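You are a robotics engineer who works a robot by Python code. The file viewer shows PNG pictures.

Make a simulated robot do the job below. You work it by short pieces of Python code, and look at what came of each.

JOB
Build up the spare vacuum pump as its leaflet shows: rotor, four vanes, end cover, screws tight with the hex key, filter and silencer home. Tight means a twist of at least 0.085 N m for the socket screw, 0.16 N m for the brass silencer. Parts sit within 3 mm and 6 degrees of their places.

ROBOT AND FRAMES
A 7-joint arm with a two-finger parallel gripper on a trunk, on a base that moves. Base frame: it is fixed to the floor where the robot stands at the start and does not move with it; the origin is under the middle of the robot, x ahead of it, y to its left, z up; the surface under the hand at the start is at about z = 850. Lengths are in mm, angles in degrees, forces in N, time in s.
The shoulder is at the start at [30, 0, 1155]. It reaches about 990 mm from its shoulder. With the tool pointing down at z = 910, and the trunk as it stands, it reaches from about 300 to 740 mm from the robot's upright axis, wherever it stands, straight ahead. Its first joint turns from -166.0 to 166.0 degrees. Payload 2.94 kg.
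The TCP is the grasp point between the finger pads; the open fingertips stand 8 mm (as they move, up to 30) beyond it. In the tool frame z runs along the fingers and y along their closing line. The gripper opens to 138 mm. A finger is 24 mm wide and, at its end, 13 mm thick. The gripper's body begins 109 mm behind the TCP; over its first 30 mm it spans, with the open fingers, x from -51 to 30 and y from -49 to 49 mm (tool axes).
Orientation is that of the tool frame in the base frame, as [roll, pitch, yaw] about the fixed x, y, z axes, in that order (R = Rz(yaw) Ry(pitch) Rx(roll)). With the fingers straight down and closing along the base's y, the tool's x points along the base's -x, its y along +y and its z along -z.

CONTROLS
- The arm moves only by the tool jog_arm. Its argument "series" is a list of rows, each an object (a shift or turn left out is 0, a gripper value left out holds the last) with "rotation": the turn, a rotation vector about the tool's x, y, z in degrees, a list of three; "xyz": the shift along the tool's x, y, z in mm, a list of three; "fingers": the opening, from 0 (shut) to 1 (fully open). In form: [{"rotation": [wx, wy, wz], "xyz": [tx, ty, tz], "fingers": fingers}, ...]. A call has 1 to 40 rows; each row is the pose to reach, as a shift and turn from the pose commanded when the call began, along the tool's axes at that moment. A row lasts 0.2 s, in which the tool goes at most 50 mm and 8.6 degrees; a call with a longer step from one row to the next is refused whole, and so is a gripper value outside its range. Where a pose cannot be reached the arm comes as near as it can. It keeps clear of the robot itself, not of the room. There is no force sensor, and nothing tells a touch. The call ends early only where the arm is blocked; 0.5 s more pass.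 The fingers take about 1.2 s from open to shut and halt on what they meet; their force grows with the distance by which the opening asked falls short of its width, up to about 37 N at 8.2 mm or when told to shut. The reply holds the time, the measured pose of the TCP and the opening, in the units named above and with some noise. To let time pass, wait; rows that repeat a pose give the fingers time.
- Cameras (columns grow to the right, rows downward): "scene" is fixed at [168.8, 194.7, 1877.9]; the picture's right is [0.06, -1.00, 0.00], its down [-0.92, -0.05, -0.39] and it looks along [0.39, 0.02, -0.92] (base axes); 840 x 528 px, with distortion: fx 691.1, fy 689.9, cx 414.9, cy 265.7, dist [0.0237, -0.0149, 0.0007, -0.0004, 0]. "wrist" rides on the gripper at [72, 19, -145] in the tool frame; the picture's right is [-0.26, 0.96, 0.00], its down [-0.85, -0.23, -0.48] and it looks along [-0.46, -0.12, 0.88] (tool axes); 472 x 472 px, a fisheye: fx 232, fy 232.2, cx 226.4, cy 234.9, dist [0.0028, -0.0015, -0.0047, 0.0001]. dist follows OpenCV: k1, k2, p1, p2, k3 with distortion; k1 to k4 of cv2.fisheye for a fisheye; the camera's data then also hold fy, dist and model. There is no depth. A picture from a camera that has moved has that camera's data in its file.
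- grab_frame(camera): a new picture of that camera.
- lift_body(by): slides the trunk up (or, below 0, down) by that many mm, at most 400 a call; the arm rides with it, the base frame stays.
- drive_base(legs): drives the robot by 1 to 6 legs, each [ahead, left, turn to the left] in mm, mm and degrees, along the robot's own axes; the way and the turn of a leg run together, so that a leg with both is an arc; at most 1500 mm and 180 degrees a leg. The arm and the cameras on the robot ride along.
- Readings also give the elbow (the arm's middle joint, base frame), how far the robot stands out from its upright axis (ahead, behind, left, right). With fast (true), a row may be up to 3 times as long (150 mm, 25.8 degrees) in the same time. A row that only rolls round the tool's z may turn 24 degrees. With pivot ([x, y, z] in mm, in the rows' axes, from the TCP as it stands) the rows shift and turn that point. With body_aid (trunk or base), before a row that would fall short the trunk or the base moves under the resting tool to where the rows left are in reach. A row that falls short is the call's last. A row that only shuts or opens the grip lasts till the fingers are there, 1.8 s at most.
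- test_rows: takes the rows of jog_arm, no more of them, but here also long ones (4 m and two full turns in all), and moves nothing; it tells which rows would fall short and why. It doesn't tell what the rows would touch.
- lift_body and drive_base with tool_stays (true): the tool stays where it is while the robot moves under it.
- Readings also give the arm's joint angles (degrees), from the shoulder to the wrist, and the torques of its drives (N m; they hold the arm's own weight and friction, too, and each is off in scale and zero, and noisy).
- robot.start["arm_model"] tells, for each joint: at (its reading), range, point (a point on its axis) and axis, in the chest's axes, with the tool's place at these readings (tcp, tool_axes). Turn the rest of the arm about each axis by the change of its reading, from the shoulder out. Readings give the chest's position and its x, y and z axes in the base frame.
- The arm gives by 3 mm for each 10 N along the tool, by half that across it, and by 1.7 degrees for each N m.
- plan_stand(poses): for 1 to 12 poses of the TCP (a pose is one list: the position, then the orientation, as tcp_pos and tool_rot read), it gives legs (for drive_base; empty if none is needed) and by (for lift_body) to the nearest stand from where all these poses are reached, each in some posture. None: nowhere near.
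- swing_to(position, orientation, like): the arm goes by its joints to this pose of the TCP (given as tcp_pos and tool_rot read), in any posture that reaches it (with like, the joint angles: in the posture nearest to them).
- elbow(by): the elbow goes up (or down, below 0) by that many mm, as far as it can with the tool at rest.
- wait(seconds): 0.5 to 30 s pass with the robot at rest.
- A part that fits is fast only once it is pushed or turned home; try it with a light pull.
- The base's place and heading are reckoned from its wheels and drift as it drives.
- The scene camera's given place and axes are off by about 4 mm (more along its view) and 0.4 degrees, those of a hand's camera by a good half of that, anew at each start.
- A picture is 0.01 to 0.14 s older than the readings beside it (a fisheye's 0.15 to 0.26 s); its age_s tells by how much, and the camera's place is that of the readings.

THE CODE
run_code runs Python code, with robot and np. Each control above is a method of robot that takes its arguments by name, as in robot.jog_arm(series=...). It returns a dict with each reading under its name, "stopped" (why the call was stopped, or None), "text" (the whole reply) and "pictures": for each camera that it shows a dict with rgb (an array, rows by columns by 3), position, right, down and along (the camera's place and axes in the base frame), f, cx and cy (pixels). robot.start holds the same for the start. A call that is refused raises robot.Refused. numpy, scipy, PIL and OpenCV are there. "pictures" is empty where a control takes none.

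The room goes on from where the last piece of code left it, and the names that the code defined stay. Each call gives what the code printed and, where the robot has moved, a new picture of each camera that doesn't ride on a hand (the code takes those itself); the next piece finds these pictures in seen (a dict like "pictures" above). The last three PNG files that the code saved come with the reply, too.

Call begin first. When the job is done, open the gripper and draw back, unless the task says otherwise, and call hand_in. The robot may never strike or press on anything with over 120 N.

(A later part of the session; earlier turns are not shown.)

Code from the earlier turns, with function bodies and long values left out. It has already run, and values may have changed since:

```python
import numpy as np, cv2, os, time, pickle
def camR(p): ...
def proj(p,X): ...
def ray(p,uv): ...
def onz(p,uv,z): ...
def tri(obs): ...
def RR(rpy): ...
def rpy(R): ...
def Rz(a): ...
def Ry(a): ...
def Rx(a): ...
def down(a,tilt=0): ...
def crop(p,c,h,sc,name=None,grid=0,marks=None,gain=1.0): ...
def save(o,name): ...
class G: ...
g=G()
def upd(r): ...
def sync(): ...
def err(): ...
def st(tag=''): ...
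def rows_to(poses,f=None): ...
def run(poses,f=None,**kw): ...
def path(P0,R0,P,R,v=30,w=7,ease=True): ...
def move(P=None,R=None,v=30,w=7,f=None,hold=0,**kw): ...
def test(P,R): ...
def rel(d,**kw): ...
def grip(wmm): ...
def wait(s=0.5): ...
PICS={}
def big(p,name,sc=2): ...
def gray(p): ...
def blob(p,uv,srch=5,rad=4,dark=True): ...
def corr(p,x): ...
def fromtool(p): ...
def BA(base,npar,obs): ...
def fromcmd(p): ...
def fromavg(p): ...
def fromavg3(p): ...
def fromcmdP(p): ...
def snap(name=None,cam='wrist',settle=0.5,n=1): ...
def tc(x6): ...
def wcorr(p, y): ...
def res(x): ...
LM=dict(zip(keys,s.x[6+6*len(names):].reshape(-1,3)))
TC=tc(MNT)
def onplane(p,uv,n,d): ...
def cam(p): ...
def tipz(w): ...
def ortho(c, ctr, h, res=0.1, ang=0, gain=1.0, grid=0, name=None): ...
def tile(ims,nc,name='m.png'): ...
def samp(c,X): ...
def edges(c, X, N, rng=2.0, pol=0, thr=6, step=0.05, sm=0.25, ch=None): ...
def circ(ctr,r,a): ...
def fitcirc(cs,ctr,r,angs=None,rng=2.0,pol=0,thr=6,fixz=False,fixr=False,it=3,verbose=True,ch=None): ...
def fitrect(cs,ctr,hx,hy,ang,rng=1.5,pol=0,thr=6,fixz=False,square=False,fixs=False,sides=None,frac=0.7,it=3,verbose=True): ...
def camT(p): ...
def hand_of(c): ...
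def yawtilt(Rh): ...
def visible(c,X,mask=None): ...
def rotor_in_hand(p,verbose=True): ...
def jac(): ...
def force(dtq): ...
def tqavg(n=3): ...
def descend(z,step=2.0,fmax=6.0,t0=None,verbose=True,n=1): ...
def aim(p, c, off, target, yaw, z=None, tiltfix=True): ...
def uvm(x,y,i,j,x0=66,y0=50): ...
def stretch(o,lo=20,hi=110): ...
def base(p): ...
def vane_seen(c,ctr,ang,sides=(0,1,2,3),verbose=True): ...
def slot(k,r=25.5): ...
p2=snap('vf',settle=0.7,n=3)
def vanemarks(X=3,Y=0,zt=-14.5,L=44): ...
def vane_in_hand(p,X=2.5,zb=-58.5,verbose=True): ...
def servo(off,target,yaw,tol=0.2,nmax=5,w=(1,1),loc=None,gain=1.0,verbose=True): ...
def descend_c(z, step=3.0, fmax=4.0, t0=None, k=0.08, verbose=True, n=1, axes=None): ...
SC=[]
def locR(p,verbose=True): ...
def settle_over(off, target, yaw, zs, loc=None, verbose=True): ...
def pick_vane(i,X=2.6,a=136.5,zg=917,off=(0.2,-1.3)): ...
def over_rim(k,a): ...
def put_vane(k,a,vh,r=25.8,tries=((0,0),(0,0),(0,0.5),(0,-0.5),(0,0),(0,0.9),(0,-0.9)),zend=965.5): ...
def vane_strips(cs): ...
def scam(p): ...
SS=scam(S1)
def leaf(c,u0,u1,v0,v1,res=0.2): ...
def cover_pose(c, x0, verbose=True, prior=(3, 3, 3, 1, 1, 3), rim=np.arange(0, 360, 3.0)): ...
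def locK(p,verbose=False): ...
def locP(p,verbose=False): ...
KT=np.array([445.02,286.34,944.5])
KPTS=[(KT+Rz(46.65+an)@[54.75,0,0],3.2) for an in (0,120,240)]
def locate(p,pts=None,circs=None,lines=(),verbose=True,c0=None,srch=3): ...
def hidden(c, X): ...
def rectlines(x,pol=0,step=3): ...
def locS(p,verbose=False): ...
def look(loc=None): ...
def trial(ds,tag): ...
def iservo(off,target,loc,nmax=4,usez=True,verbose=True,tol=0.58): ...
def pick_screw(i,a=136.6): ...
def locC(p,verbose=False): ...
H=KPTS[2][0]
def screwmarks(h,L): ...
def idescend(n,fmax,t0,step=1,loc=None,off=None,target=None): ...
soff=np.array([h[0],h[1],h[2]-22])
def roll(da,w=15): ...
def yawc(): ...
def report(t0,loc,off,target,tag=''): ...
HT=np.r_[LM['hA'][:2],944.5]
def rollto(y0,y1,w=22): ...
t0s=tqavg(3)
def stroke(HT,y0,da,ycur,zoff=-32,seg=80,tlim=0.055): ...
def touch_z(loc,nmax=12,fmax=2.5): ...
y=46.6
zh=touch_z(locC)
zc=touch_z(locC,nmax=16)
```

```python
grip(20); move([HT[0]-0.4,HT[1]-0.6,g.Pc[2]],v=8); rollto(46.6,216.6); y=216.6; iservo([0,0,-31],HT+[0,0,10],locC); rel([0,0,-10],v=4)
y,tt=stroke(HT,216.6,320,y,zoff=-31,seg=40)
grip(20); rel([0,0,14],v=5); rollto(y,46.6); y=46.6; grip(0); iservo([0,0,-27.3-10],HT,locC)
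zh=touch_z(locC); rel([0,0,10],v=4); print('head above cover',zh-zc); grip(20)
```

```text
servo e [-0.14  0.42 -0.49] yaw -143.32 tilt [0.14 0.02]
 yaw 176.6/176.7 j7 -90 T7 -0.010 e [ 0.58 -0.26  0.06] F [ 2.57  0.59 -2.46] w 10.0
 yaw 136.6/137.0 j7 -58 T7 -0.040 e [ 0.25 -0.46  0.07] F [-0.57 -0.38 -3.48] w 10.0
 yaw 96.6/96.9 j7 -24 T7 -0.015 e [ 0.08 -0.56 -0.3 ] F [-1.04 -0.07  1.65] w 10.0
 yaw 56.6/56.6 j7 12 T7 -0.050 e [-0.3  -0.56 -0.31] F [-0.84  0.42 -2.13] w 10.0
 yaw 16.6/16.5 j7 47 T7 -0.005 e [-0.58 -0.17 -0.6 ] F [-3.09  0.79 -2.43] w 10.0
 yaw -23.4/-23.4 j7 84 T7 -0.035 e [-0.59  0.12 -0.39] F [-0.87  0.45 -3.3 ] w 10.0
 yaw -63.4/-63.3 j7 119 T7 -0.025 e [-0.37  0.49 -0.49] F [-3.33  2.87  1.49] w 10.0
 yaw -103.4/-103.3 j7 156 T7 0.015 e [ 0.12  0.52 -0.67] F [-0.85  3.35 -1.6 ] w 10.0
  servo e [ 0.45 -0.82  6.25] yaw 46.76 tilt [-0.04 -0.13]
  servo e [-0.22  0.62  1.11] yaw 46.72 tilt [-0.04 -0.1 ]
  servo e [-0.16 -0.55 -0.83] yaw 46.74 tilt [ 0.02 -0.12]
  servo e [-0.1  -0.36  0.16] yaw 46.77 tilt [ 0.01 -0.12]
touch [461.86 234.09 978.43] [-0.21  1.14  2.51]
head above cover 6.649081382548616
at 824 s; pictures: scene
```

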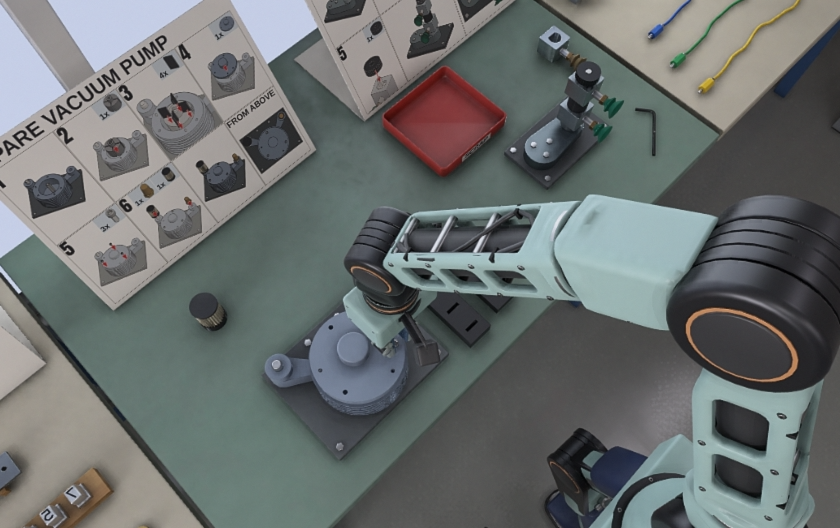

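```python
for nm,uv in [('disc',(250,210)),('discL',(237,213)),('discR',(261.5,209)),('discTop',(252,205.3)),('tipR',(242,195)),('fingR',(245.5,205))]:
    print(nm,onplane(TC,uv,[1,0,0],13).round(1))
def fetch_screw(i,a=136.6):
    S=np.r_[SC[i][:2],874.3]
    move([g.Pc[0],g.Pc[1],1015]); move([S[0]+0.3,S[1]-1.6,1015],down(a),w=8); grip(15); move([g.Pc[0],g.Pc[1],915],v=15); rel([0,0,-8],v=4)
    h,pa,pb=pick_screw(i); move([g.Pc[0],g.Pc[1],1015]); return h,pa,pb
def insert_screw(h,H,a=136.6):
    soff=np.array([h[0],h[1],h[2]-22]); T=H-Rz(a)@soff
    move([T[0]-0.3,T[1]-0.2,1015],down(a)); move([g.Pc[0],g.Pc[1],999],v=6)
    ps=snap('s4',settle=0.5,n=2)
    p,c,e=iservo(soff,H+[0,0,3],locC); t0=tqavg(3)
    hit=idescend(6,3,t0,loc=locC,off=soff,target=H)
    if not hit: hit=idescend(3,3,t0,step=2,loc=locC,off=soff,target=H)
    if not hit: hit=idescend(7,3,t0,loc=locC,off=soff,target=H)
    return soff,t0,ps
h,pa,pb=fetch_screw(1); H=KPTS[1][0]
soff,t0s,ps=insert_screw(h,H)
p=snap('s5',settle=0)
tile([crop(pa,(222,205),(25,25),12,gain=1.4),crop(ps,(222,205),(25,25),12,gain=1.2,marks=proj(camT(ps),screwmarks(h,16))),crop(p,(222,205),(25,25),12,gain=1.3)],3)
```

```text
disc [ 13.   20.9 -10.1]
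discL [13.  12.8 -9.9]
discR [ 13.   27.8 -12.7]
discTop [13.  22.9 -3.4]
tipR [13.  17.9 20.8]
fingR [13.  18.9 -0.2]
  servo e [-1.03 -0.11  1.39] yaw 136.70 tilt [ 0.19 -0.24]
  servo e [ 0.63 -0.06  0.01] yaw 136.70 tilt [ 0.19 -0.18]
  servo e [-0.44 -0.05 -0.01] yaw 136.68 tilt [ 0.13 -0.26]
  servo e [-0.05 -0.13 -0.75] yaw 136.74 tilt [ 0.15 -0.21]
  servo e [-0.18  0.04  0.12] yaw 136.70 tilt [ 0.11 -0.13]
screw in hand [ -0.16  -0.1  -24.92]
w 10.0 F [-0.08  0.14 -0.3 ]
F [-0.21  0.22  0.51]
F [-0.19  0.07  0.63] 10.0
  servo e [ 0.46 -0.76  4.42] yaw 136.71 tilt [ 0.13 -0.16]
  servo e [ 1.33 -0.24  0.67] yaw 136.73 tilt [ 0.13 -0.18]
  servo e [ 0.23  0.78 -0.52] yaw 136.72 tilt [ 0.13 -0.18]
  servo e [ 0.2  -0.28 -0.52] yaw 136.72 tilt [ 0.09 -0.19]
  z 993.0 F [ 0.04 -0.04 -0.64] [ 0.19 -0.27  1.31]
  z 992.0 F [-0.05  0.05 -0.1 ] [-0.38 -0.24  1.05]
  z 991.0 F [ 0.09  0.04 -0.44] [-0.37 -0.29 -0.11]
  z 990.0 F [ 0.03 -0.02 -0.01] [-0.42 -0.27 -1.05]
  z 989.0 F [-0.04  0.08 -0.16] [-1.33 -0.4  -2.09]
  z 988.0 F [ 0.18  0.   -0.3 ] [-1.37 -0.38 -3.17]
  z 986.0 F [ 0.03  0.17 -0.25] [-1.39 -0.38 -5.15]
  z 984.0 F [-0.03  0.08 -0.36] [-0.31 -0.25 -7.16]
  z 982.0 F [ 1.49  0.86 -0.25] [ 0.08 -0.12 -9.06]
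  z 981.0 F [ 3.2   1.06 -0.19] [  0.45   0.13 -10.32]
  z 980.0 F [2.68 0.24 1.99] [  0.44   0.12 -10.33]
  z 979.0 F [ 2.7  -0.02  4.61] [  0.45   0.13 -10.31]
at 868 s; pictures: scene, m.png
```

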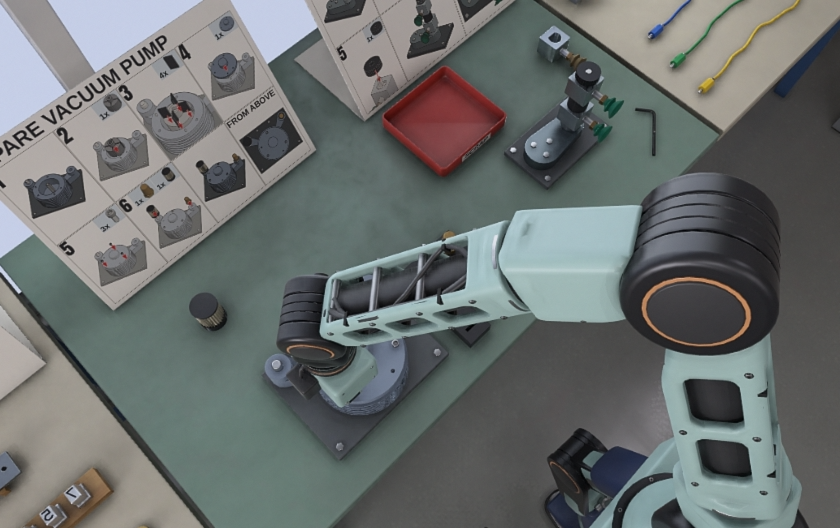

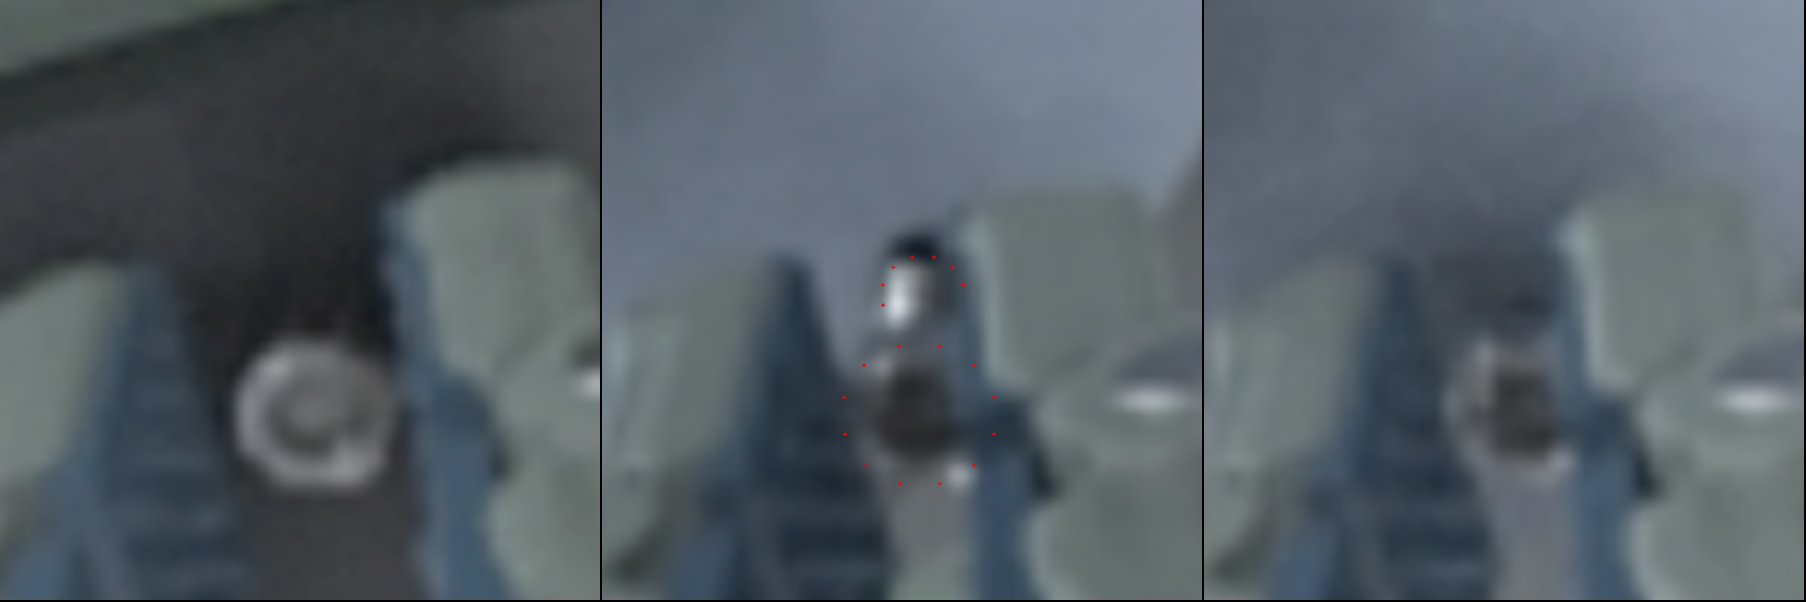

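```python
rel([1,0,0]); report(t0s,locC,soff,H)
y=136.6
for i in range(6):
    roll(-40); y-=40; tq,F,e=report(t0s,locC,soff,H)
    if abs(tq[6]+0.015)>0.08 or g.q[6]>150: break
    dd=np.r_[np.where(np.abs(F[:2])>3.5,np.sign(F[:2]),0),-1.0*(F[2]<1.0)]
    if dd.any(): rel(dd)
```

```text
yaw 136.6/136.7 j7 -49 T7 -0.030 e [  0.45   0.14 -10.3 ] F [ 0.8  -0.3   5.09] w 10.0
 yaw 96.6/97.0 j7 -15 T7 -0.015 e [  0.46   0.08 -10.88] F [ 0.82 -0.48  5.03] w 10.0
 yaw 56.6/56.7 j7 21 T7 -0.015 e [ -0.11   0.1  -10.64] F [0.51 0.59 1.93] w 10.0
 yaw 16.6/16.7 j7 56 T7 -0.020 e [  0.27   0.37 -11.17] F [-0.15  1.58  3.19] w 10.0
 yaw -23.4/-23.5 j7 93 T7 -0.030 e [  0.05   0.33 -11.17] F [-0.11  2.5   0.74] w 10.0
 yaw -63.4/-63.4 j7 129 T7 -0.025 e [  0.13   0.55 -11.56] F [-0.46  2.32  2.78] w 10.0
 yaw -103.4/-103.4 j7 165 T7 -0.025 e [  0.28   0.57 -11.3 ] F [-0.11  0.51  3.12] w 10.0
at 885 s; pictures: scene
```

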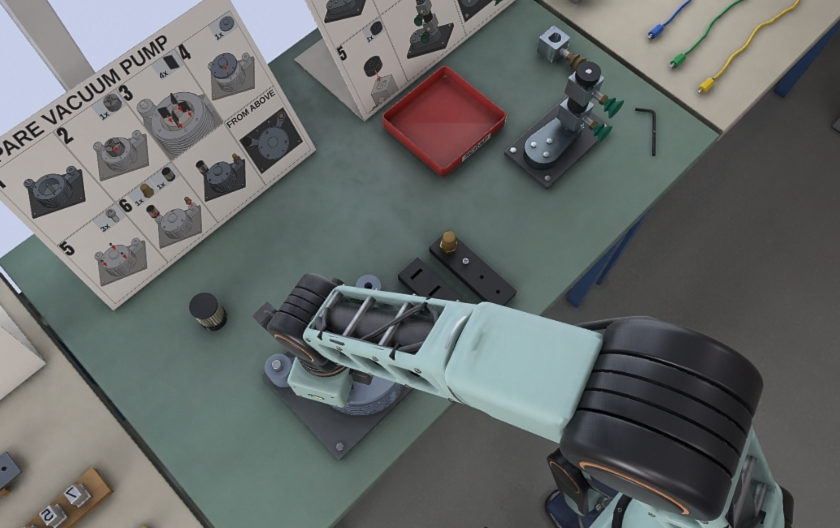

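```python
rel([0,0,3],v=2); tq,F,e=report(t0s,locC,soff,H,'pull'); rel([0,0,-2],v=2); assert F[2]<-2
HT=np.r_[LM['hB'][:2],944.5]
def head_height(HT,y,w=20):
    grip(w); rel([0,0,14],v=5); rollto(y,46.6); grip(0); iservo([0,0,-27.3-13],HT,locC,verbose=False,nmax=3)
    zh=touch_z(locC); rel([0,0,8],v=4); grip(w); print('head above cover',zh-971.79); return zh-971.79
for k in range(4):
    y,tt=stroke(HT,216.6,315 ,y,zoff=-33 if k<2 else -32)
    if tt: break
hh=head_height(HT,y); y=46.6
```

```text
pull yaw -103.4/-103.3 j7 165 T7 -0.040 e [  0.28   0.59 -11.28] F [-0.47  0.39 -5.19] w 10.0
 yaw 136.6/136.4 j7 -49 T7 0.015 e [-0.22 -0.15  0.03] F [-2.92 -1.06 -4.5 ] w 9.7
 yaw 56.6/56.5 j7 21 T7 -0.005 e [-0.38  0.06 -0.3 ] F [-0.7  -0.31 -1.93] w 9.7
 yaw -23.4/-23.3 j7 92 T7 -0.035 e [ 0.14 -0.09 -0.88] F [-1.   -2.32 -6.73] w 9.7
 yaw -98.4/-98.3 j7 160 T7 -0.035 e [-0.1  -0.18 -0.75] F [-0.87 -2.62 -3.21] w 9.7
Traceback (most recent call last):
  File "code70", line 8, in <module>
    y,tt=stroke(HT,216.6,315 ,y,zoff=-33 if k<2 else -32)
         ~~~~~~^^^^^^^^^^^^^^^^^^^^^^^^^^^^^^^^^^^^^^^^^^
  File "code66", line 4, in stroke
    p,c,e=iservo([0,0,zoff],HT,locC,verbose=False); t0=tqavg(3); grip(0); assert 9<g.w<10.6, g.w
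                                                                                 ^^^^^^^^^^
AssertionError: 8.6
at 921 s; pictures: scene
```

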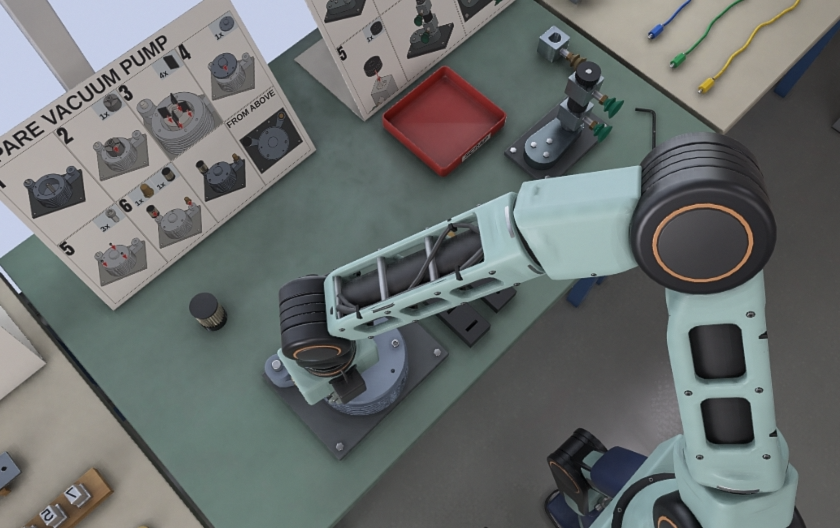

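```python
def stroke(HT,y0,da,ycur,zoff=-32,seg=80,tlim=0.055,w=20):
    grip(w); rollto(ycur,y0) if abs(ycur-y0)>0.01 else None
    p,c,e=iservo([0,0,zoff],HT,locC,verbose=False); t0=tqavg(3); grip(0); assert 7<g.w<10.6, g.w
    done=0
    while done<da-1e-6:
        d=min(seg,da-done); roll(-d); done+=d; tq,F,e=report(t0,locC,[0,0,zoff],HT)
        if abs(tq[6]+0.015)>tlim:
            t7=tqavg(6)[6]; print('torque check',t7)
            if abs(t7+0.015)>tlim*0.8: return y0-done,True
        dd=np.where(np.abs(F)>np.array([4,4,2.5]),np.sign(F),0)
        if dd.any() and done<da: rel(dd)
    return y0-done,False
y=216.6
for k in range(3):
    y,tt=stroke(HT,216.6,315,y,zoff=-32)
    if tt: break
hh=head_height(HT,y); y=46.6
```

```text
yaw 136.6/136.5 j7 -49 T7 0.000 e [-0.2  -0.21 -0.37] F [-0.65 -0.48 -7.02] w 10.0
 yaw 56.6/56.8 j7 20 T7 -0.030 e [-0.46  0.07 -0.04] F [-0.94 -0.43 -5.03] w 10.0
 yaw -23.4/-23.4 j7 92 T7 -0.025 e [ 0.29 -0.21 -0.76] F [-0.23 -2.84 -3.51] w 10.0
 yaw -98.4/-98.8 j7 160 T7 -0.040 e [-0.09 -0.12 -0.69] F [-0.87 -2.87 -1.85] w 8.5
 yaw 136.6/136.9 j7 -49 T7 -0.085 e [ 0.06 -0.52 -0.56] F [-0.07 -0.78 -0.27] w 9.7
torque check -0.013333333333333334
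 yaw 56.6/56.7 j7 21 T7 0.000 e [-0.63 -0.1  -0.46] F [-1.34 -2.91 -5.11] w 8.6
 yaw -23.4/-23.2 j7 93 T7 0.015 e [-0.05 -0.04 -1.06] F [-1.93 -0.11 -3.17] w 8.6
 yaw -98.4/-98.6 j7 159 T7 -0.025 e [-0.08 -0.02 -1.12] F [-1.53 -2.15 -0.3 ] w 8.6
 yaw 136.6/136.5 j7 -48 T7 -0.060 e [ 0.25 -0.65  0.11] F [-0.24 -3.65 -1.03] w 9.0
 yaw 56.6/56.5 j7 22 T7 0.010 e [-0.73 -0.45 -0.13] F [-0.39 -3.4  -2.71] w 8.5
 yaw -23.4/-23.3 j7 93 T7 -0.015 e [-0.31  0.07 -0.66] F [-0.92 -3.89 -0.81] w 8.5
 yaw -98.4/-98.3 j7 160 T7 -0.025 e [ 0.01  0.31 -0.68] F [-1.32 -3.65 -1.18] w 8.5
touch [392.12 299.72 978.52] [ 0.12 -0.17  2.92]
head above cover 6.729620525305563
at 1009 s; pictures: scene
```

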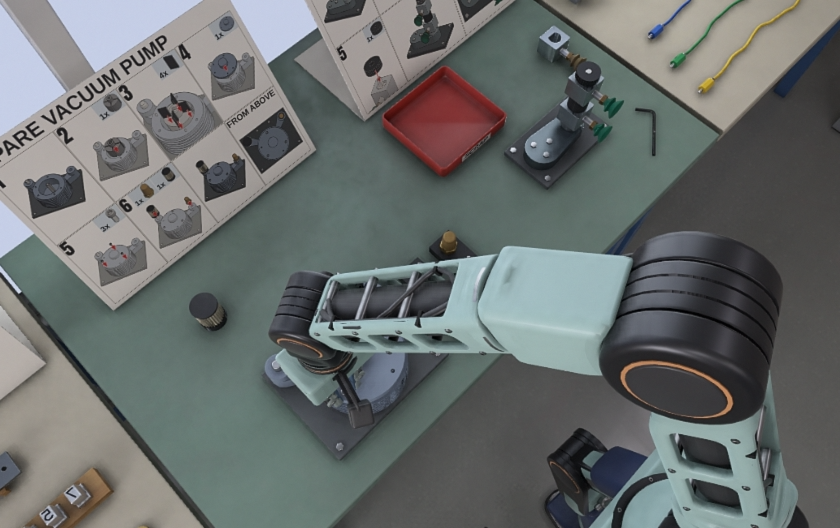

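```python
h,pa,pb=fetch_screw(2,a=46.6); H=KPTS[0][0]
soff,t0s,ps=insert_screw(h,H)
p=snap('s5',settle=0)
tile([crop(pa,(222,205),(25,25),12,gain=1.4),crop(ps,(222,205),(25,25),12,gain=1.2,marks=proj(camT(ps),screwmarks(h,16))),crop(p,(222,215),(50,50),6,gain=1.3)],3)
```

```text
servo e [ 0.65 -1.15  1.  ] yaw 46.82 tilt [ 0.09 -0.01]
  servo e [-1.01 -0.28 -0.31] yaw 46.82 tilt [ 0.11 -0.05]
  servo e [ 0.03  0.82 -0.32] yaw 46.83 tilt [0.12 0.02]
  servo e [-0.04 -0.73 -0.41] yaw 46.81 tilt [ 0.09 -0.  ]
  servo e [ 0.08 -0.6  -0.12] yaw 46.84 tilt [ 0.15 -0.  ]
  servo e [ 0.06  0.39 -0.11] yaw 46.82 tilt [0.14 0.02]
screw in hand [ -0.32  -0.22 -24.69]
w 8.5 F [-0.04  0.11 -0.01]
F [-0.06  0.03 -0.01]
F [-0.12  0.02  0.26] 8.5
  servo e [-0.87  0.33  4.94] yaw 136.53 tilt [ 0.06 -0.01]
  servo e [ 0.64  0.31 -0.27] yaw 136.54 tilt [ 0.03 -0.01]
  servo e [-0.33  0.34 -0.2 ] yaw 136.54 tilt [0.05 0.02]
  z 993.0 F [ 0.1   0.01 -0.34] [-0.35  0.28  1.73]
  z 992.0 F [ 0.   -0.01 -0.03] [-0.25 -0.77  0.74]
  z 991.0 F [-0.03  0.15 -0.19] [-0.33 -0.7  -0.28]
  z 990.0 F [ 0.07  0.09 -0.22] [-0.37 -0.75 -1.42]
  z 989.0 F [0.29 0.28 0.5 ] [-1.1  -0.43 -2.53]
  z 988.0 F [ 0.3   0.25 -0.42] [-1.07 -0.41 -3.51]
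  z 986.0 F [ 0.16  0.15 -0.11] [-1.1  -0.42 -4.61]
  z 984.0 F [ 0.12  0.23 -0.26] [-1.09 -0.35 -7.14]
  z 982.0 F [2.25 2.02 0.34] [-0.11  0.3  -9.16]
  z 981.0 F [2.4  3.15 0.07] [  0.2    0.53 -10.44]
  z 980.0 F [2.44 2.87 2.74] [  0.19   0.51 -10.54]
  z 979.0 F [2.19 0.8  4.63] [  0.21   0.5  -10.59]
at 1055 s; pictures: scene, m.png
```

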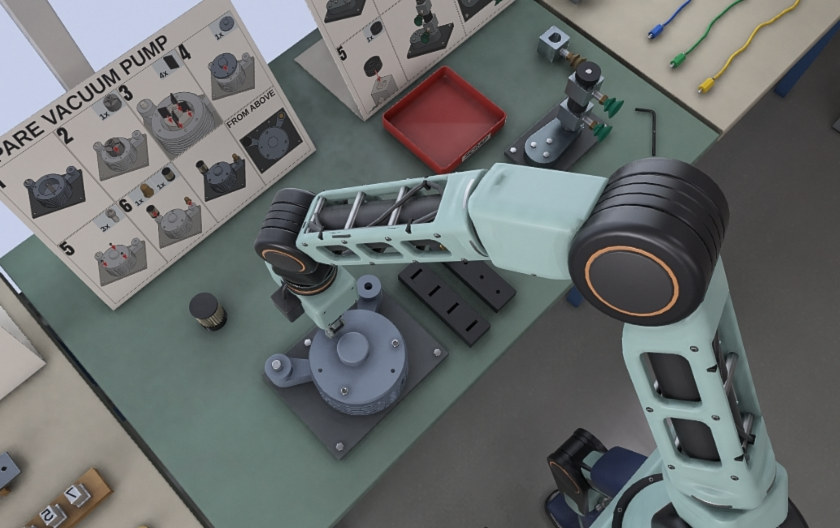

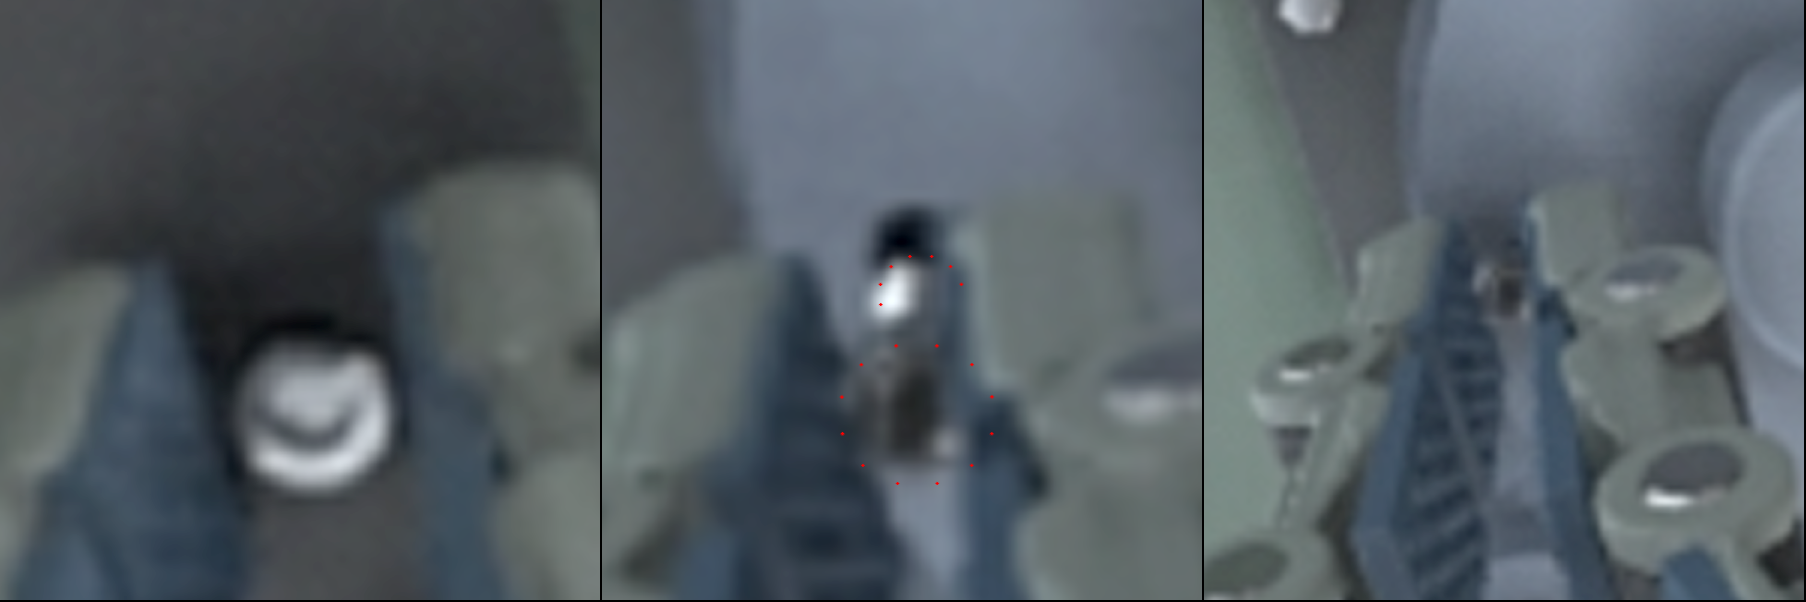

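```python
rel([1,1,0]); report(t0s,locC,soff,H)
y=136.6
for i in range(6):
    roll(-39); y-=39; tq,F,e=report(t0s,locC,soff,H)
    if g.q[6]>150 or np.abs(F).max()>10: break
    dd=np.r_[np.where(np.abs(F[:2])>3.5,np.sign(F[:2]),0),-1.0*(F[2]<1.0)]
    if dd.any(): rel(dd)
rel([0,0,3],v=2); tq,F,e=report(t0s,locC,soff,H,'pull'); rel([0,0,-2],v=2); assert F[2]<-1.5
HT=np.r_[LM['hC'][:2],944.5]
for k in range(4):
    y,tt=stroke(HT,216.6,315 ,y,zoff=-32,w=14.5)
    if tt: break
hh=head_height(HT,y,w=14.5); y=46.6
```

```text
yaw 136.6/136.6 j7 -61 T7 0.000 e [  0.2    0.49 -10.51] F [ 0.4  -1.78  5.21] w 8.5
 yaw 97.6/97.7 j7 -27 T7 -0.005 e [  0.37   0.4  -10.54] F [-1.92  0.05  4.95] w 8.5
 yaw 58.6/58.8 j7 6 T7 -0.010 e [  0.47   0.35 -10.61] F [-0.56  0.56  4.04] w 8.5
 yaw 19.6/19.3 j7 42 T7 -0.010 e [  0.38   0.11 -10.63] F [-0.78  0.48  3.87] w 8.5
 yaw -19.4/-19.7 j7 76 T7 -0.025 e [  0.33  -0.01 -10.83] F [-0.64  0.55  1.82] w 8.5
 yaw -58.4/-58.5 j7 110 T7 -0.010 e [  0.18   0.22 -11.  ] F [-0.55  0.22  3.52] w 8.5
 yaw -97.4/-97.5 j7 144 T7 0.005 e [  0.01   0.12 -11.36] F [-2.35 -0.09  1.95] w 8.5
pull yaw -97.4/-97.3 j7 144 T7 -0.025 e [  0.06   0.08 -11.24] F [-1.08 -2.29 -5.89] w 8.5
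 yaw 136.6/136.8 j7 -62 T7 -0.025 e [-0.28 -0.07 -0.08] F [-0.45  0.02 -0.8 ] w 9.5
 yaw 56.6/56.3 j7 10 T7 -0.015 e [-0.15 -0.15 -0.13] F [-2.21 -3.38 -3.81] w 9.5
 yaw -23.4/-23.3 j7 79 T7 -0.035 e [ 0.   -0.31 -0.33] F [-1.34  0.22 -3.06] w 9.5
 yaw -98.4/-98.7 j7 145 T7 -0.035 e [-0.15 -0.17 -0.92] F [-3.06  0.74 -0.71] w 9.5
 yaw 136.6/136.6 j7 -62 T7 -0.015 e [ 0.11 -0.51 -0.01] F [-3.14 -2.52 -0.75] w 10.1
 yaw 56.6/56.2 j7 10 T7 -0.040 e [-0.42 -0.57 -0.04] F [-2.67 -1.84 -4.08] w 10.1
 yaw -23.4/-23.8 j7 80 T7 -0.030 e [-0.38 -0.03 -0.21] F [-5.8  -0.51 -3.09] w 9.8
 yaw -98.4/-98.6 j7 145 T7 -0.045 e [-0.07  0.17 -0.77] F [-3.95 -0.47 -1.33] w 9.8
 yaw 136.6/136.3 j7 -61 T7 -0.020 e [-0.   -0.37 -0.32] F [ 2.97 -1.98 -1.51] w 9.6
 yaw 56.6/56.4 j7 9 T7 -0.015 e [-0.25 -0.32 -0.37] F [ 1.69 -2.01 -4.26] w 9.6
 yaw -23.4/-23.5 j7 80 T7 -0.015 e [-0.23 -0.13 -0.49] F [-0.53  0.55 -2.82] w 9.6
 yaw -98.4/-98.3 j7 145 T7 0.030 e [ 0.02  0.14 -1.01] F [ 2.32  0.94 -1.28] w 9.6
 yaw 136.6/136.5 j7 -61 T7 0.015 e [ 0.25 -0.55  0.24] F [-0.29 -2.66 -1.15] w 9.1
 yaw 56.6/56.4 j7 9 T7 -0.015 e [-0.5  -0.69  0.11] F [-2.6  -2.86 -2.36] w 9.1
 yaw -23.4/-23.6 j7 80 T7 -0.020 e [-0.66 -0.    0.04] F [-3.26 -0.61 -5.57] w 8.4
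 yaw -98.4/-98.2 j7 145 T7 -0.050 e [-0.04  0.38 -0.6 ] F [-1.19  0.52 -1.13] w 8.4
touch [483.29 326.63 978.53] [ 0.06 -0.11  2.64]
head above cover 6.7417037475244115
at 1189 s; pictures: scene
```

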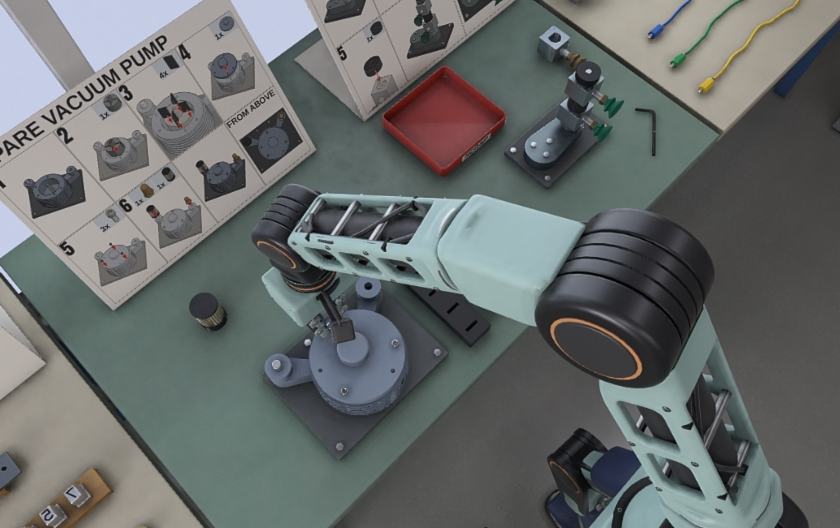

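```python
for nm,uv in [('bend',(653.5,111.5)),('tip',(653.2,155.5)),('short',(635,109))]: print(nm,onz(SS,uv,853))
tw=onz(SS,(574,127),880); print('tower',tw)
for nm,uv,zs in [('top',(588,71),(980,1000,1020)),('cup1',(616,108),(940,960,980)),('cup2',(605,133),(890,910,930))]:
    print(nm,[onz(SS,uv,z).round(0).tolist() for z in zs])
move([g.Pc[0],g.Pc[1],1060]); move([700,-40,1080],down(20)); print(test([860,-205,1060],down(-9)))
move([850,-215,1080],down(-9)); grip(60); move([860,-215,1010],v=15); p=snap('h0',settle=0.5,n=2); st(); big(p,'w.png')
```

```text
bend [ 930.68 -197.53  853.  ]
tip [ 839.52 -188.11  853.  ]
short [ 935.02 -165.53  853.  ]
tower [874.75 -49.39 880.  ]
top [[912.0, -53.0, 980.0], [896.0, -47.0, 1000.0], [879.0, -42.0, 1020.0]]
cup1 [[872.0, -104.0, 940.0], [857.0, -98.0, 960.0], [842.0, -92.0, 980.0]]
cup2 [[857.0, -98.0, 890.0], [844.0, -92.0, 910.0], [830.0, -86.0, 930.0]]
every row is in reach
 t 1201.2 P [ 862.3 -214.5 1009.5] rpy [179.9, -0.5, 171.1] w 60.2 e [ 2.3  0.5 -0.5] [0.18 0.48 0.1 ] q [ 50.8  53.5 -13.5  53.2  11.3  74.8  -5.9] tq [ -0.28 -23.41  -1.63  -7.95   0.     0.06   0.02] cz 1154.7
at 1201 s; pictures: scene, w.png
```

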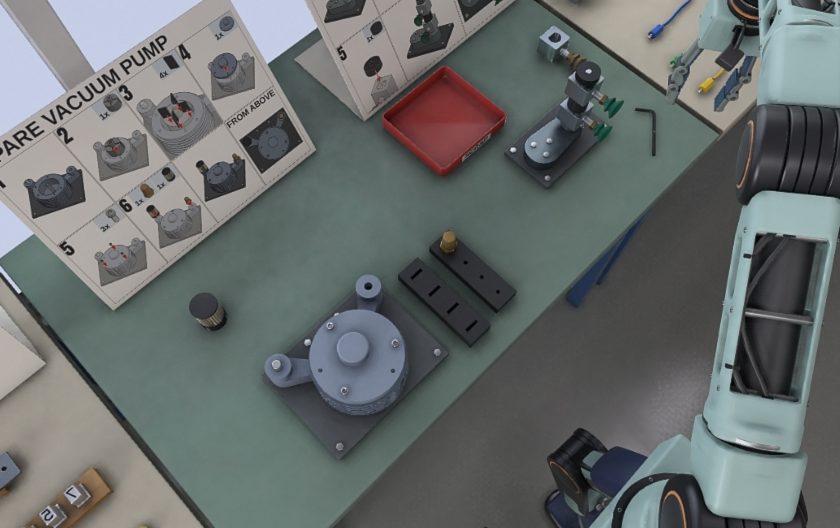

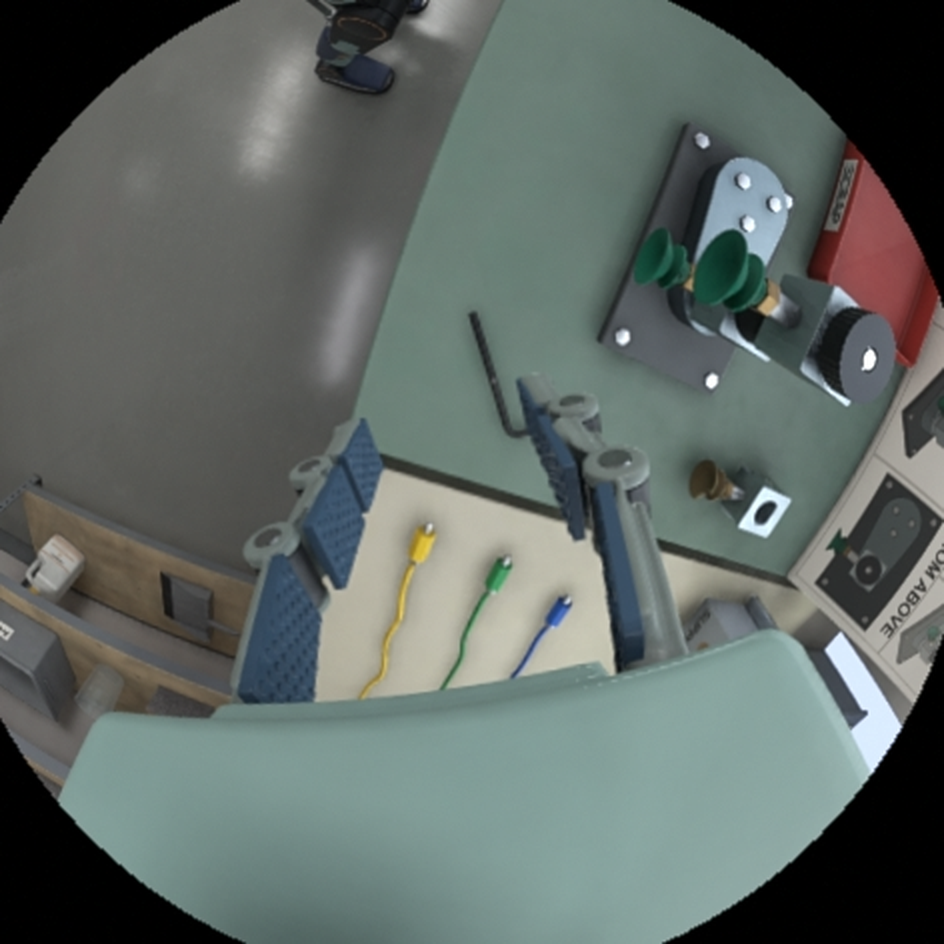

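```python
c=cam(p); print('cup1',tri([(SS,(616,108)),(c,(720/2,268/2))]),'cup2',tri([(SS,(605,133)),(c,(653/2,256/2))]))
print('tip',tri([(SS,(653.2,155.5)),(c,(473/2,313/2))]))
grip(50); move([895,-197,1010],down(-6)); print(test([895,-197,880],down(-6))); move([895,-197,925],v=10); p=snap('h1',settle=0.5,n=2); st(); c=cam(p)
tile([crop(p,(236,200),(110,110),4,gain=1.3),ortho(c,[890,-190,853],60,res=0.136,ang=0,grid=10,gain=1.3)],2)
```

```text
cup1 (array([839.33, -90.15, 984.21]), [[-0.1, -0.1], [-0.2, -0.2]]) cup2 (array([839.  , -90.04, 916.96]), [[-0.0, -0.1], [-0.1, -0.1]])
tip (array([ 845.34, -191.03,  844.37]), [[-0.2, -0.1], [-0.3, -0.1]])
every row is in reach
 t 1206.3 P [ 897.  -195.8  923.1] rpy [179.9, -0.2, 174.1] w 49.5 e [ 2.   1.2 -1.9] [0.12 0.19 0.1 ] q [ 50.6  66.  -12.   42.6  11.5  72.4  -6. ] tq [ -0.09 -25.11  -1.48  -7.96   0.02   0.07  -0.02] cz 1154.7
at 1206 s; pictures: scene, m.png
```

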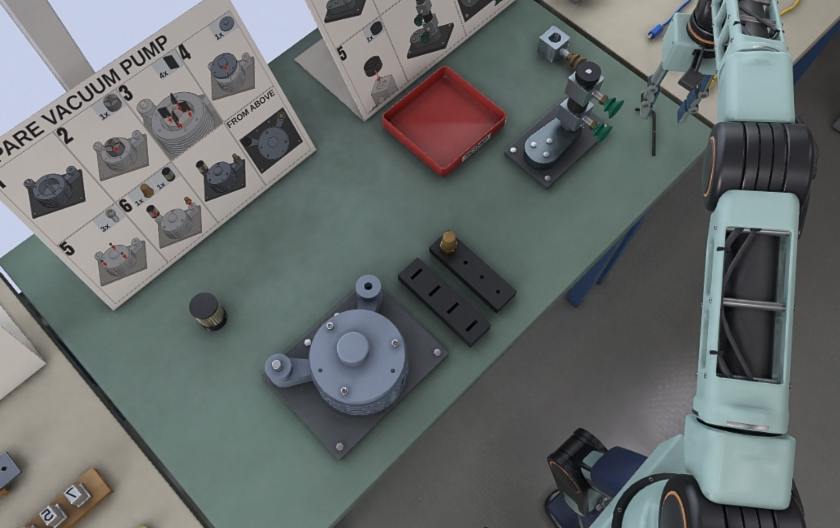

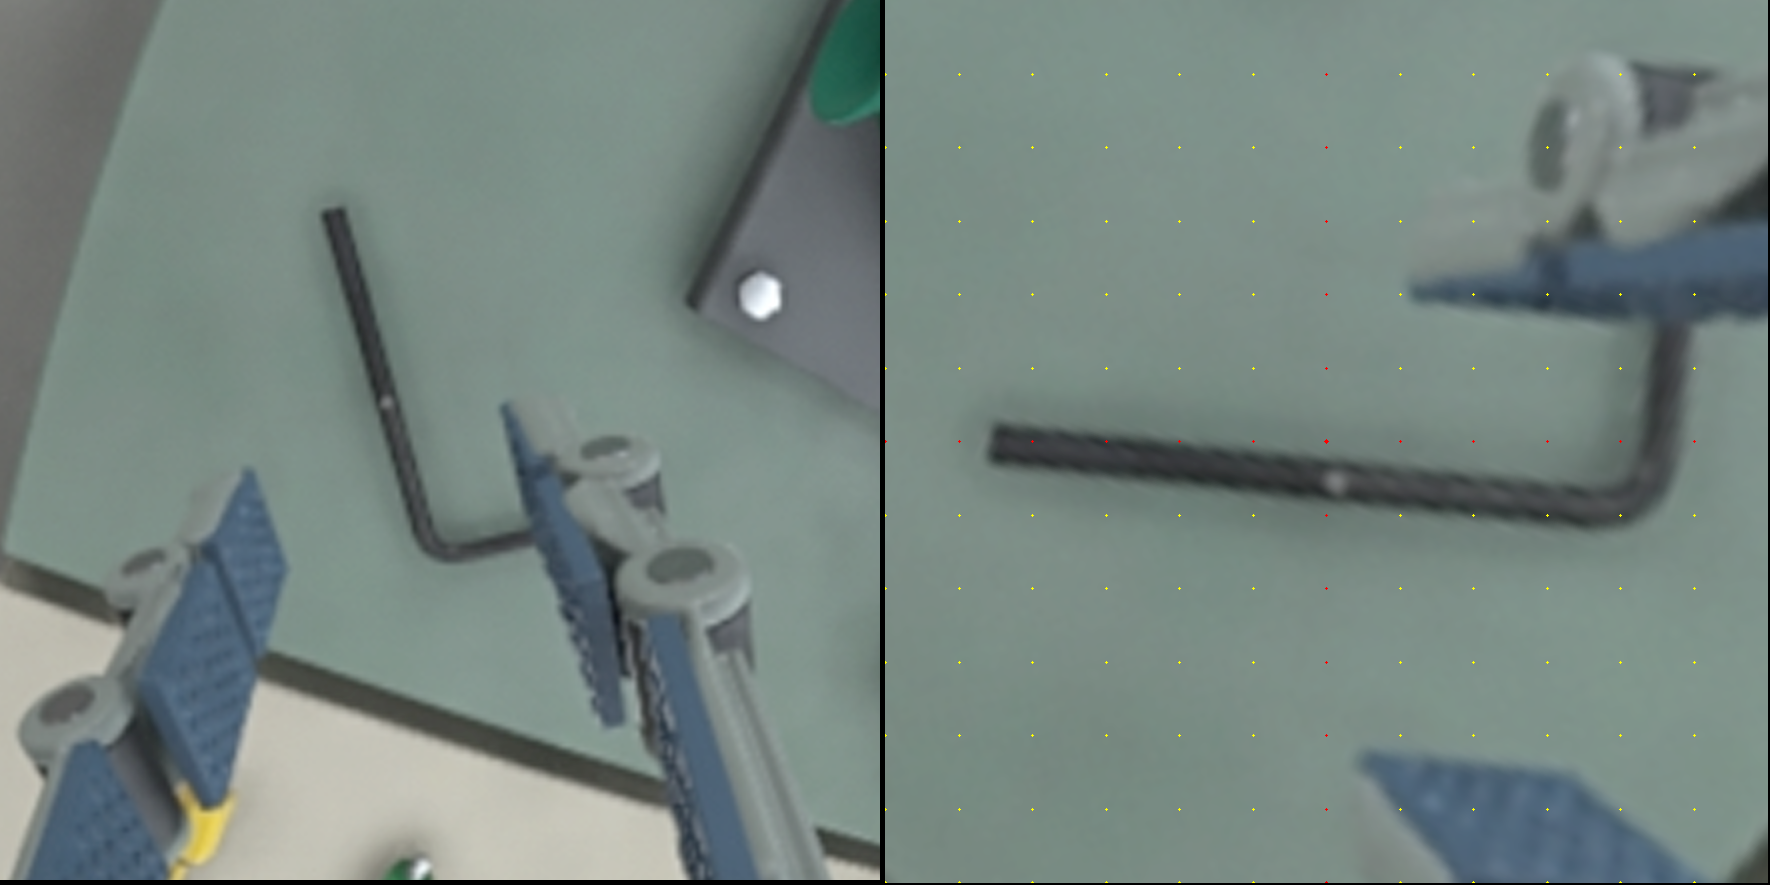

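```python
def key_flat(c,tip,ang,z=853.0,side=1,verbose=True):
    # tip (x,y), ang = direction tip->bend
    x=np.r_[tip[:2],ang].astype(float)
    for it in range(4):
        Rm=Rz(x[2]); o=np.r_[x[:2],z]; t=np.arange(4,78,2.); Ys=[]
        for s in (1,-1):
            X=o+np.c_[t,s*2.8+0*t,0*t]@Rm.T; E,ok,m=edges(c,X,np.tile(s*Rm[:,1],(len(t),1)),4 if it==0 else 1.5,1,8); ok&=~hidden(c,X); Ys.append((((E-o)@Rm)[:,1],ok))
        ok=Ys[0][1]&Ys[1][1]; mid=(Ys[0][0]+Ys[1][0])/2; k=np.polyfit(t[ok],mid[ok],1); wd=np.median((Ys[0][0]-Ys[1][0])[ok])
        o=o+Rm@[0,k[1],0]; x[2]+=np.degrees(np.arctan(k[0])); Rm=Rz(x[2]); yy=np.array([-1.,0,1])
        E,ok2,m=edges(c,o+np.c_[0*yy,yy,0*yy]@Rm.T,np.tile(-Rm[:,0],(3,1)),4 if it==0 else 1.5,1,8); o=o+Rm[:,0]*np.median((E-o)@Rm[:,0]); x[:2]=o[:2]
    if verbose: print('key',x,'width %.2f'%wd,'n',ok.sum())
    return x
KEY0=key_flat(c,[844.4,-190.4],-6); P,Rh=hand_of(c); print(P-g.Pc)
G=np.r_[KEY0[:2],0]+Rz(KEY0[2])@[57,0,0]; d=P-g.Pc
grip(16); move([G[0]-d[0],G[1]-d[1],890],down(KEY0[2]),v=6); p=snap('h2',settle=0.5); c=cam(p); k=key_flat(c,KEY0[:2],KEY0[2]); P,Rh=hand_of(c); print('tip in hand',Rh.T@(np.r_[k[:2],853]-P))
grip(11); t0=tqavg(3); rel([0,0,-6],v=3); hit=idescend(7,1.5,t0); st(); KEYPICK=(g.Pc.copy(),g.Rc.copy())
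```

```text
key [ 844.12 -190.23   -6.18] width 5.60 n 37
[ 2.2   0.66 -2.36]
key [ 843.35 -190.34   -6.23] width 5.50 n 26
tip in hand [-55.64   0.34 -35.67]
  z 883.0 F [-0.07  0.04 -0.29] 
  z 882.0 F [ 0.05 -0.01 -0.22] 
  z 881.0 F [ 0.03 -0.05 -0.41] 
  z 880.0 F [ 0.05  0.05 -0.01] 
  z 879.0 F [-0.33 -0.    2.25] 
 t 1217.1 P [ 899.5 -194.8  878. ] rpy [-180.0, -0.1, 174.1] w 11.0 e [ 0.91  2.21 -1.  ] [0.01 0.1  0.28] q [ 50.7  70.2 -11.6  41.6  11.8  69.1  -5.9] tq [ -0.23 -24.3   -1.59  -6.77   0.04  -0.07  -0.01] cz 1154.8
at 1217 s; pictures: scene
```

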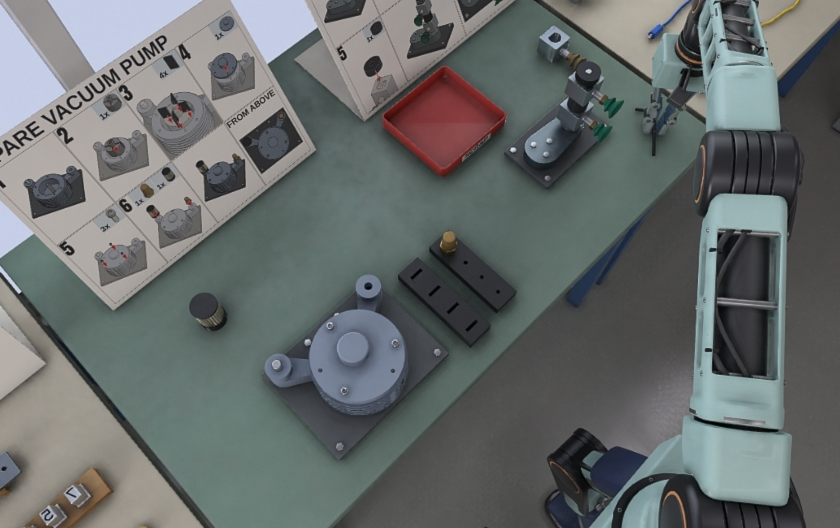

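```python
rel([0,0,1]); grip(0); print('w',g.w); rel([0,0,10],v=3); p=snap('h3',settle=0.5); print(force(tqavg(1)-t0))
kh=key_flat(camT(p),[-56,0],0,z=-25.5)
rel([0,0,50],v=10); move([760,-170,960],v=20); G=np.array([684,-6,0.]); 
move([G[0],G[1],960],down(-80),v=20,w=6); p=snap('h4',settle=0.5); st(); kh=key_flat(camT(p),kh[:2],kh[2],z=-25.5)
move([G[0],G[1],884],v=10); t0=tqavg(3); hit=idescend(8,1.2,t0); p2=snap('h5',settle=0); st()
tile([crop(q,(236,200),(110,110),4,gain=1.3) for q in (p,p2)],2)
```

```text
w 0.1
[-0.05 -0.07  0.1 ]
key [-57.     1.11   0.18] width 5.15 n 19
 t 1229.7 P [686.   -5.4 958. ] rpy [-179.9, 0.1, 100.2] w 0.1 e [ 2.   0.6 -2. ] [-0.12  0.08  0.2 ] q [ 11.6  32.4 -30.  105.6  21.   47.8  75. ] tq [ -0.22 -15.84  -2.9   -6.25   0.04   0.02  -0.02] cz 1154.7 
Traceback (most recent call last):
  File "code77", line 5, in <module>
    move([G[0],G[1],960],down(-80),v=20,w=6); p=snap('h4',settle=0.5); st(); kh=key_flat(camT(p),kh[:2],kh[2],z=-25.5)
                                                                                ~~~~~~~~^^^^^^^^^^^^^^^^^^^^^^^^^^^^^^
  File "code76", line 9, in key_flat
    ok=Ys[0][1]&Ys[1][1]; mid=(Ys[0][0]+Ys[1][0])/2; k=np.polyfit(t[ok],mid[ok],1); wd=np.median((Ys[0][0]-Ys[1][0])[ok])
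                                                       ~~~~~~~~~~^^^^^^^^^^^^^^^^^
TypeError: expected non-empty vector for x
at 1230 s; pictures: scene
```

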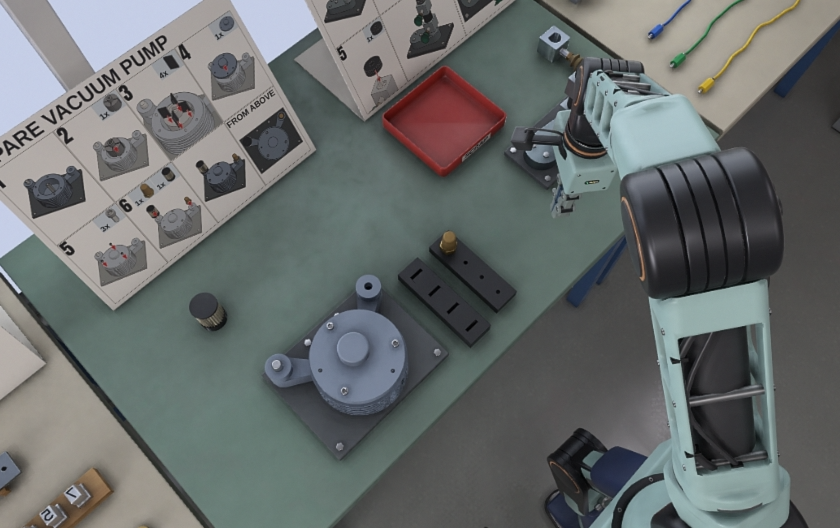

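```python
move([760,-170,960],down(-30),v=20,w=6); move([895,-197,960],down(-6),v=20); grip(40); move([895,-197,925],v=10); p=snap('h6',settle=0.5,n=2); c=cam(p)
k=key_flat(c,KEY0[:2],KEY0[2]); print(KEY0)
tile([crop(PICS[n],(226,200),(60,90),5,gain=1.3) for n in ('h2','h3','h6')],3)
```

```text
key [ 844.6  -190.38   -5.6 ] width 5.55 n 37
[ 844.12 -190.23   -6.18]
at 1239 s; pictures: scene, m.png
```

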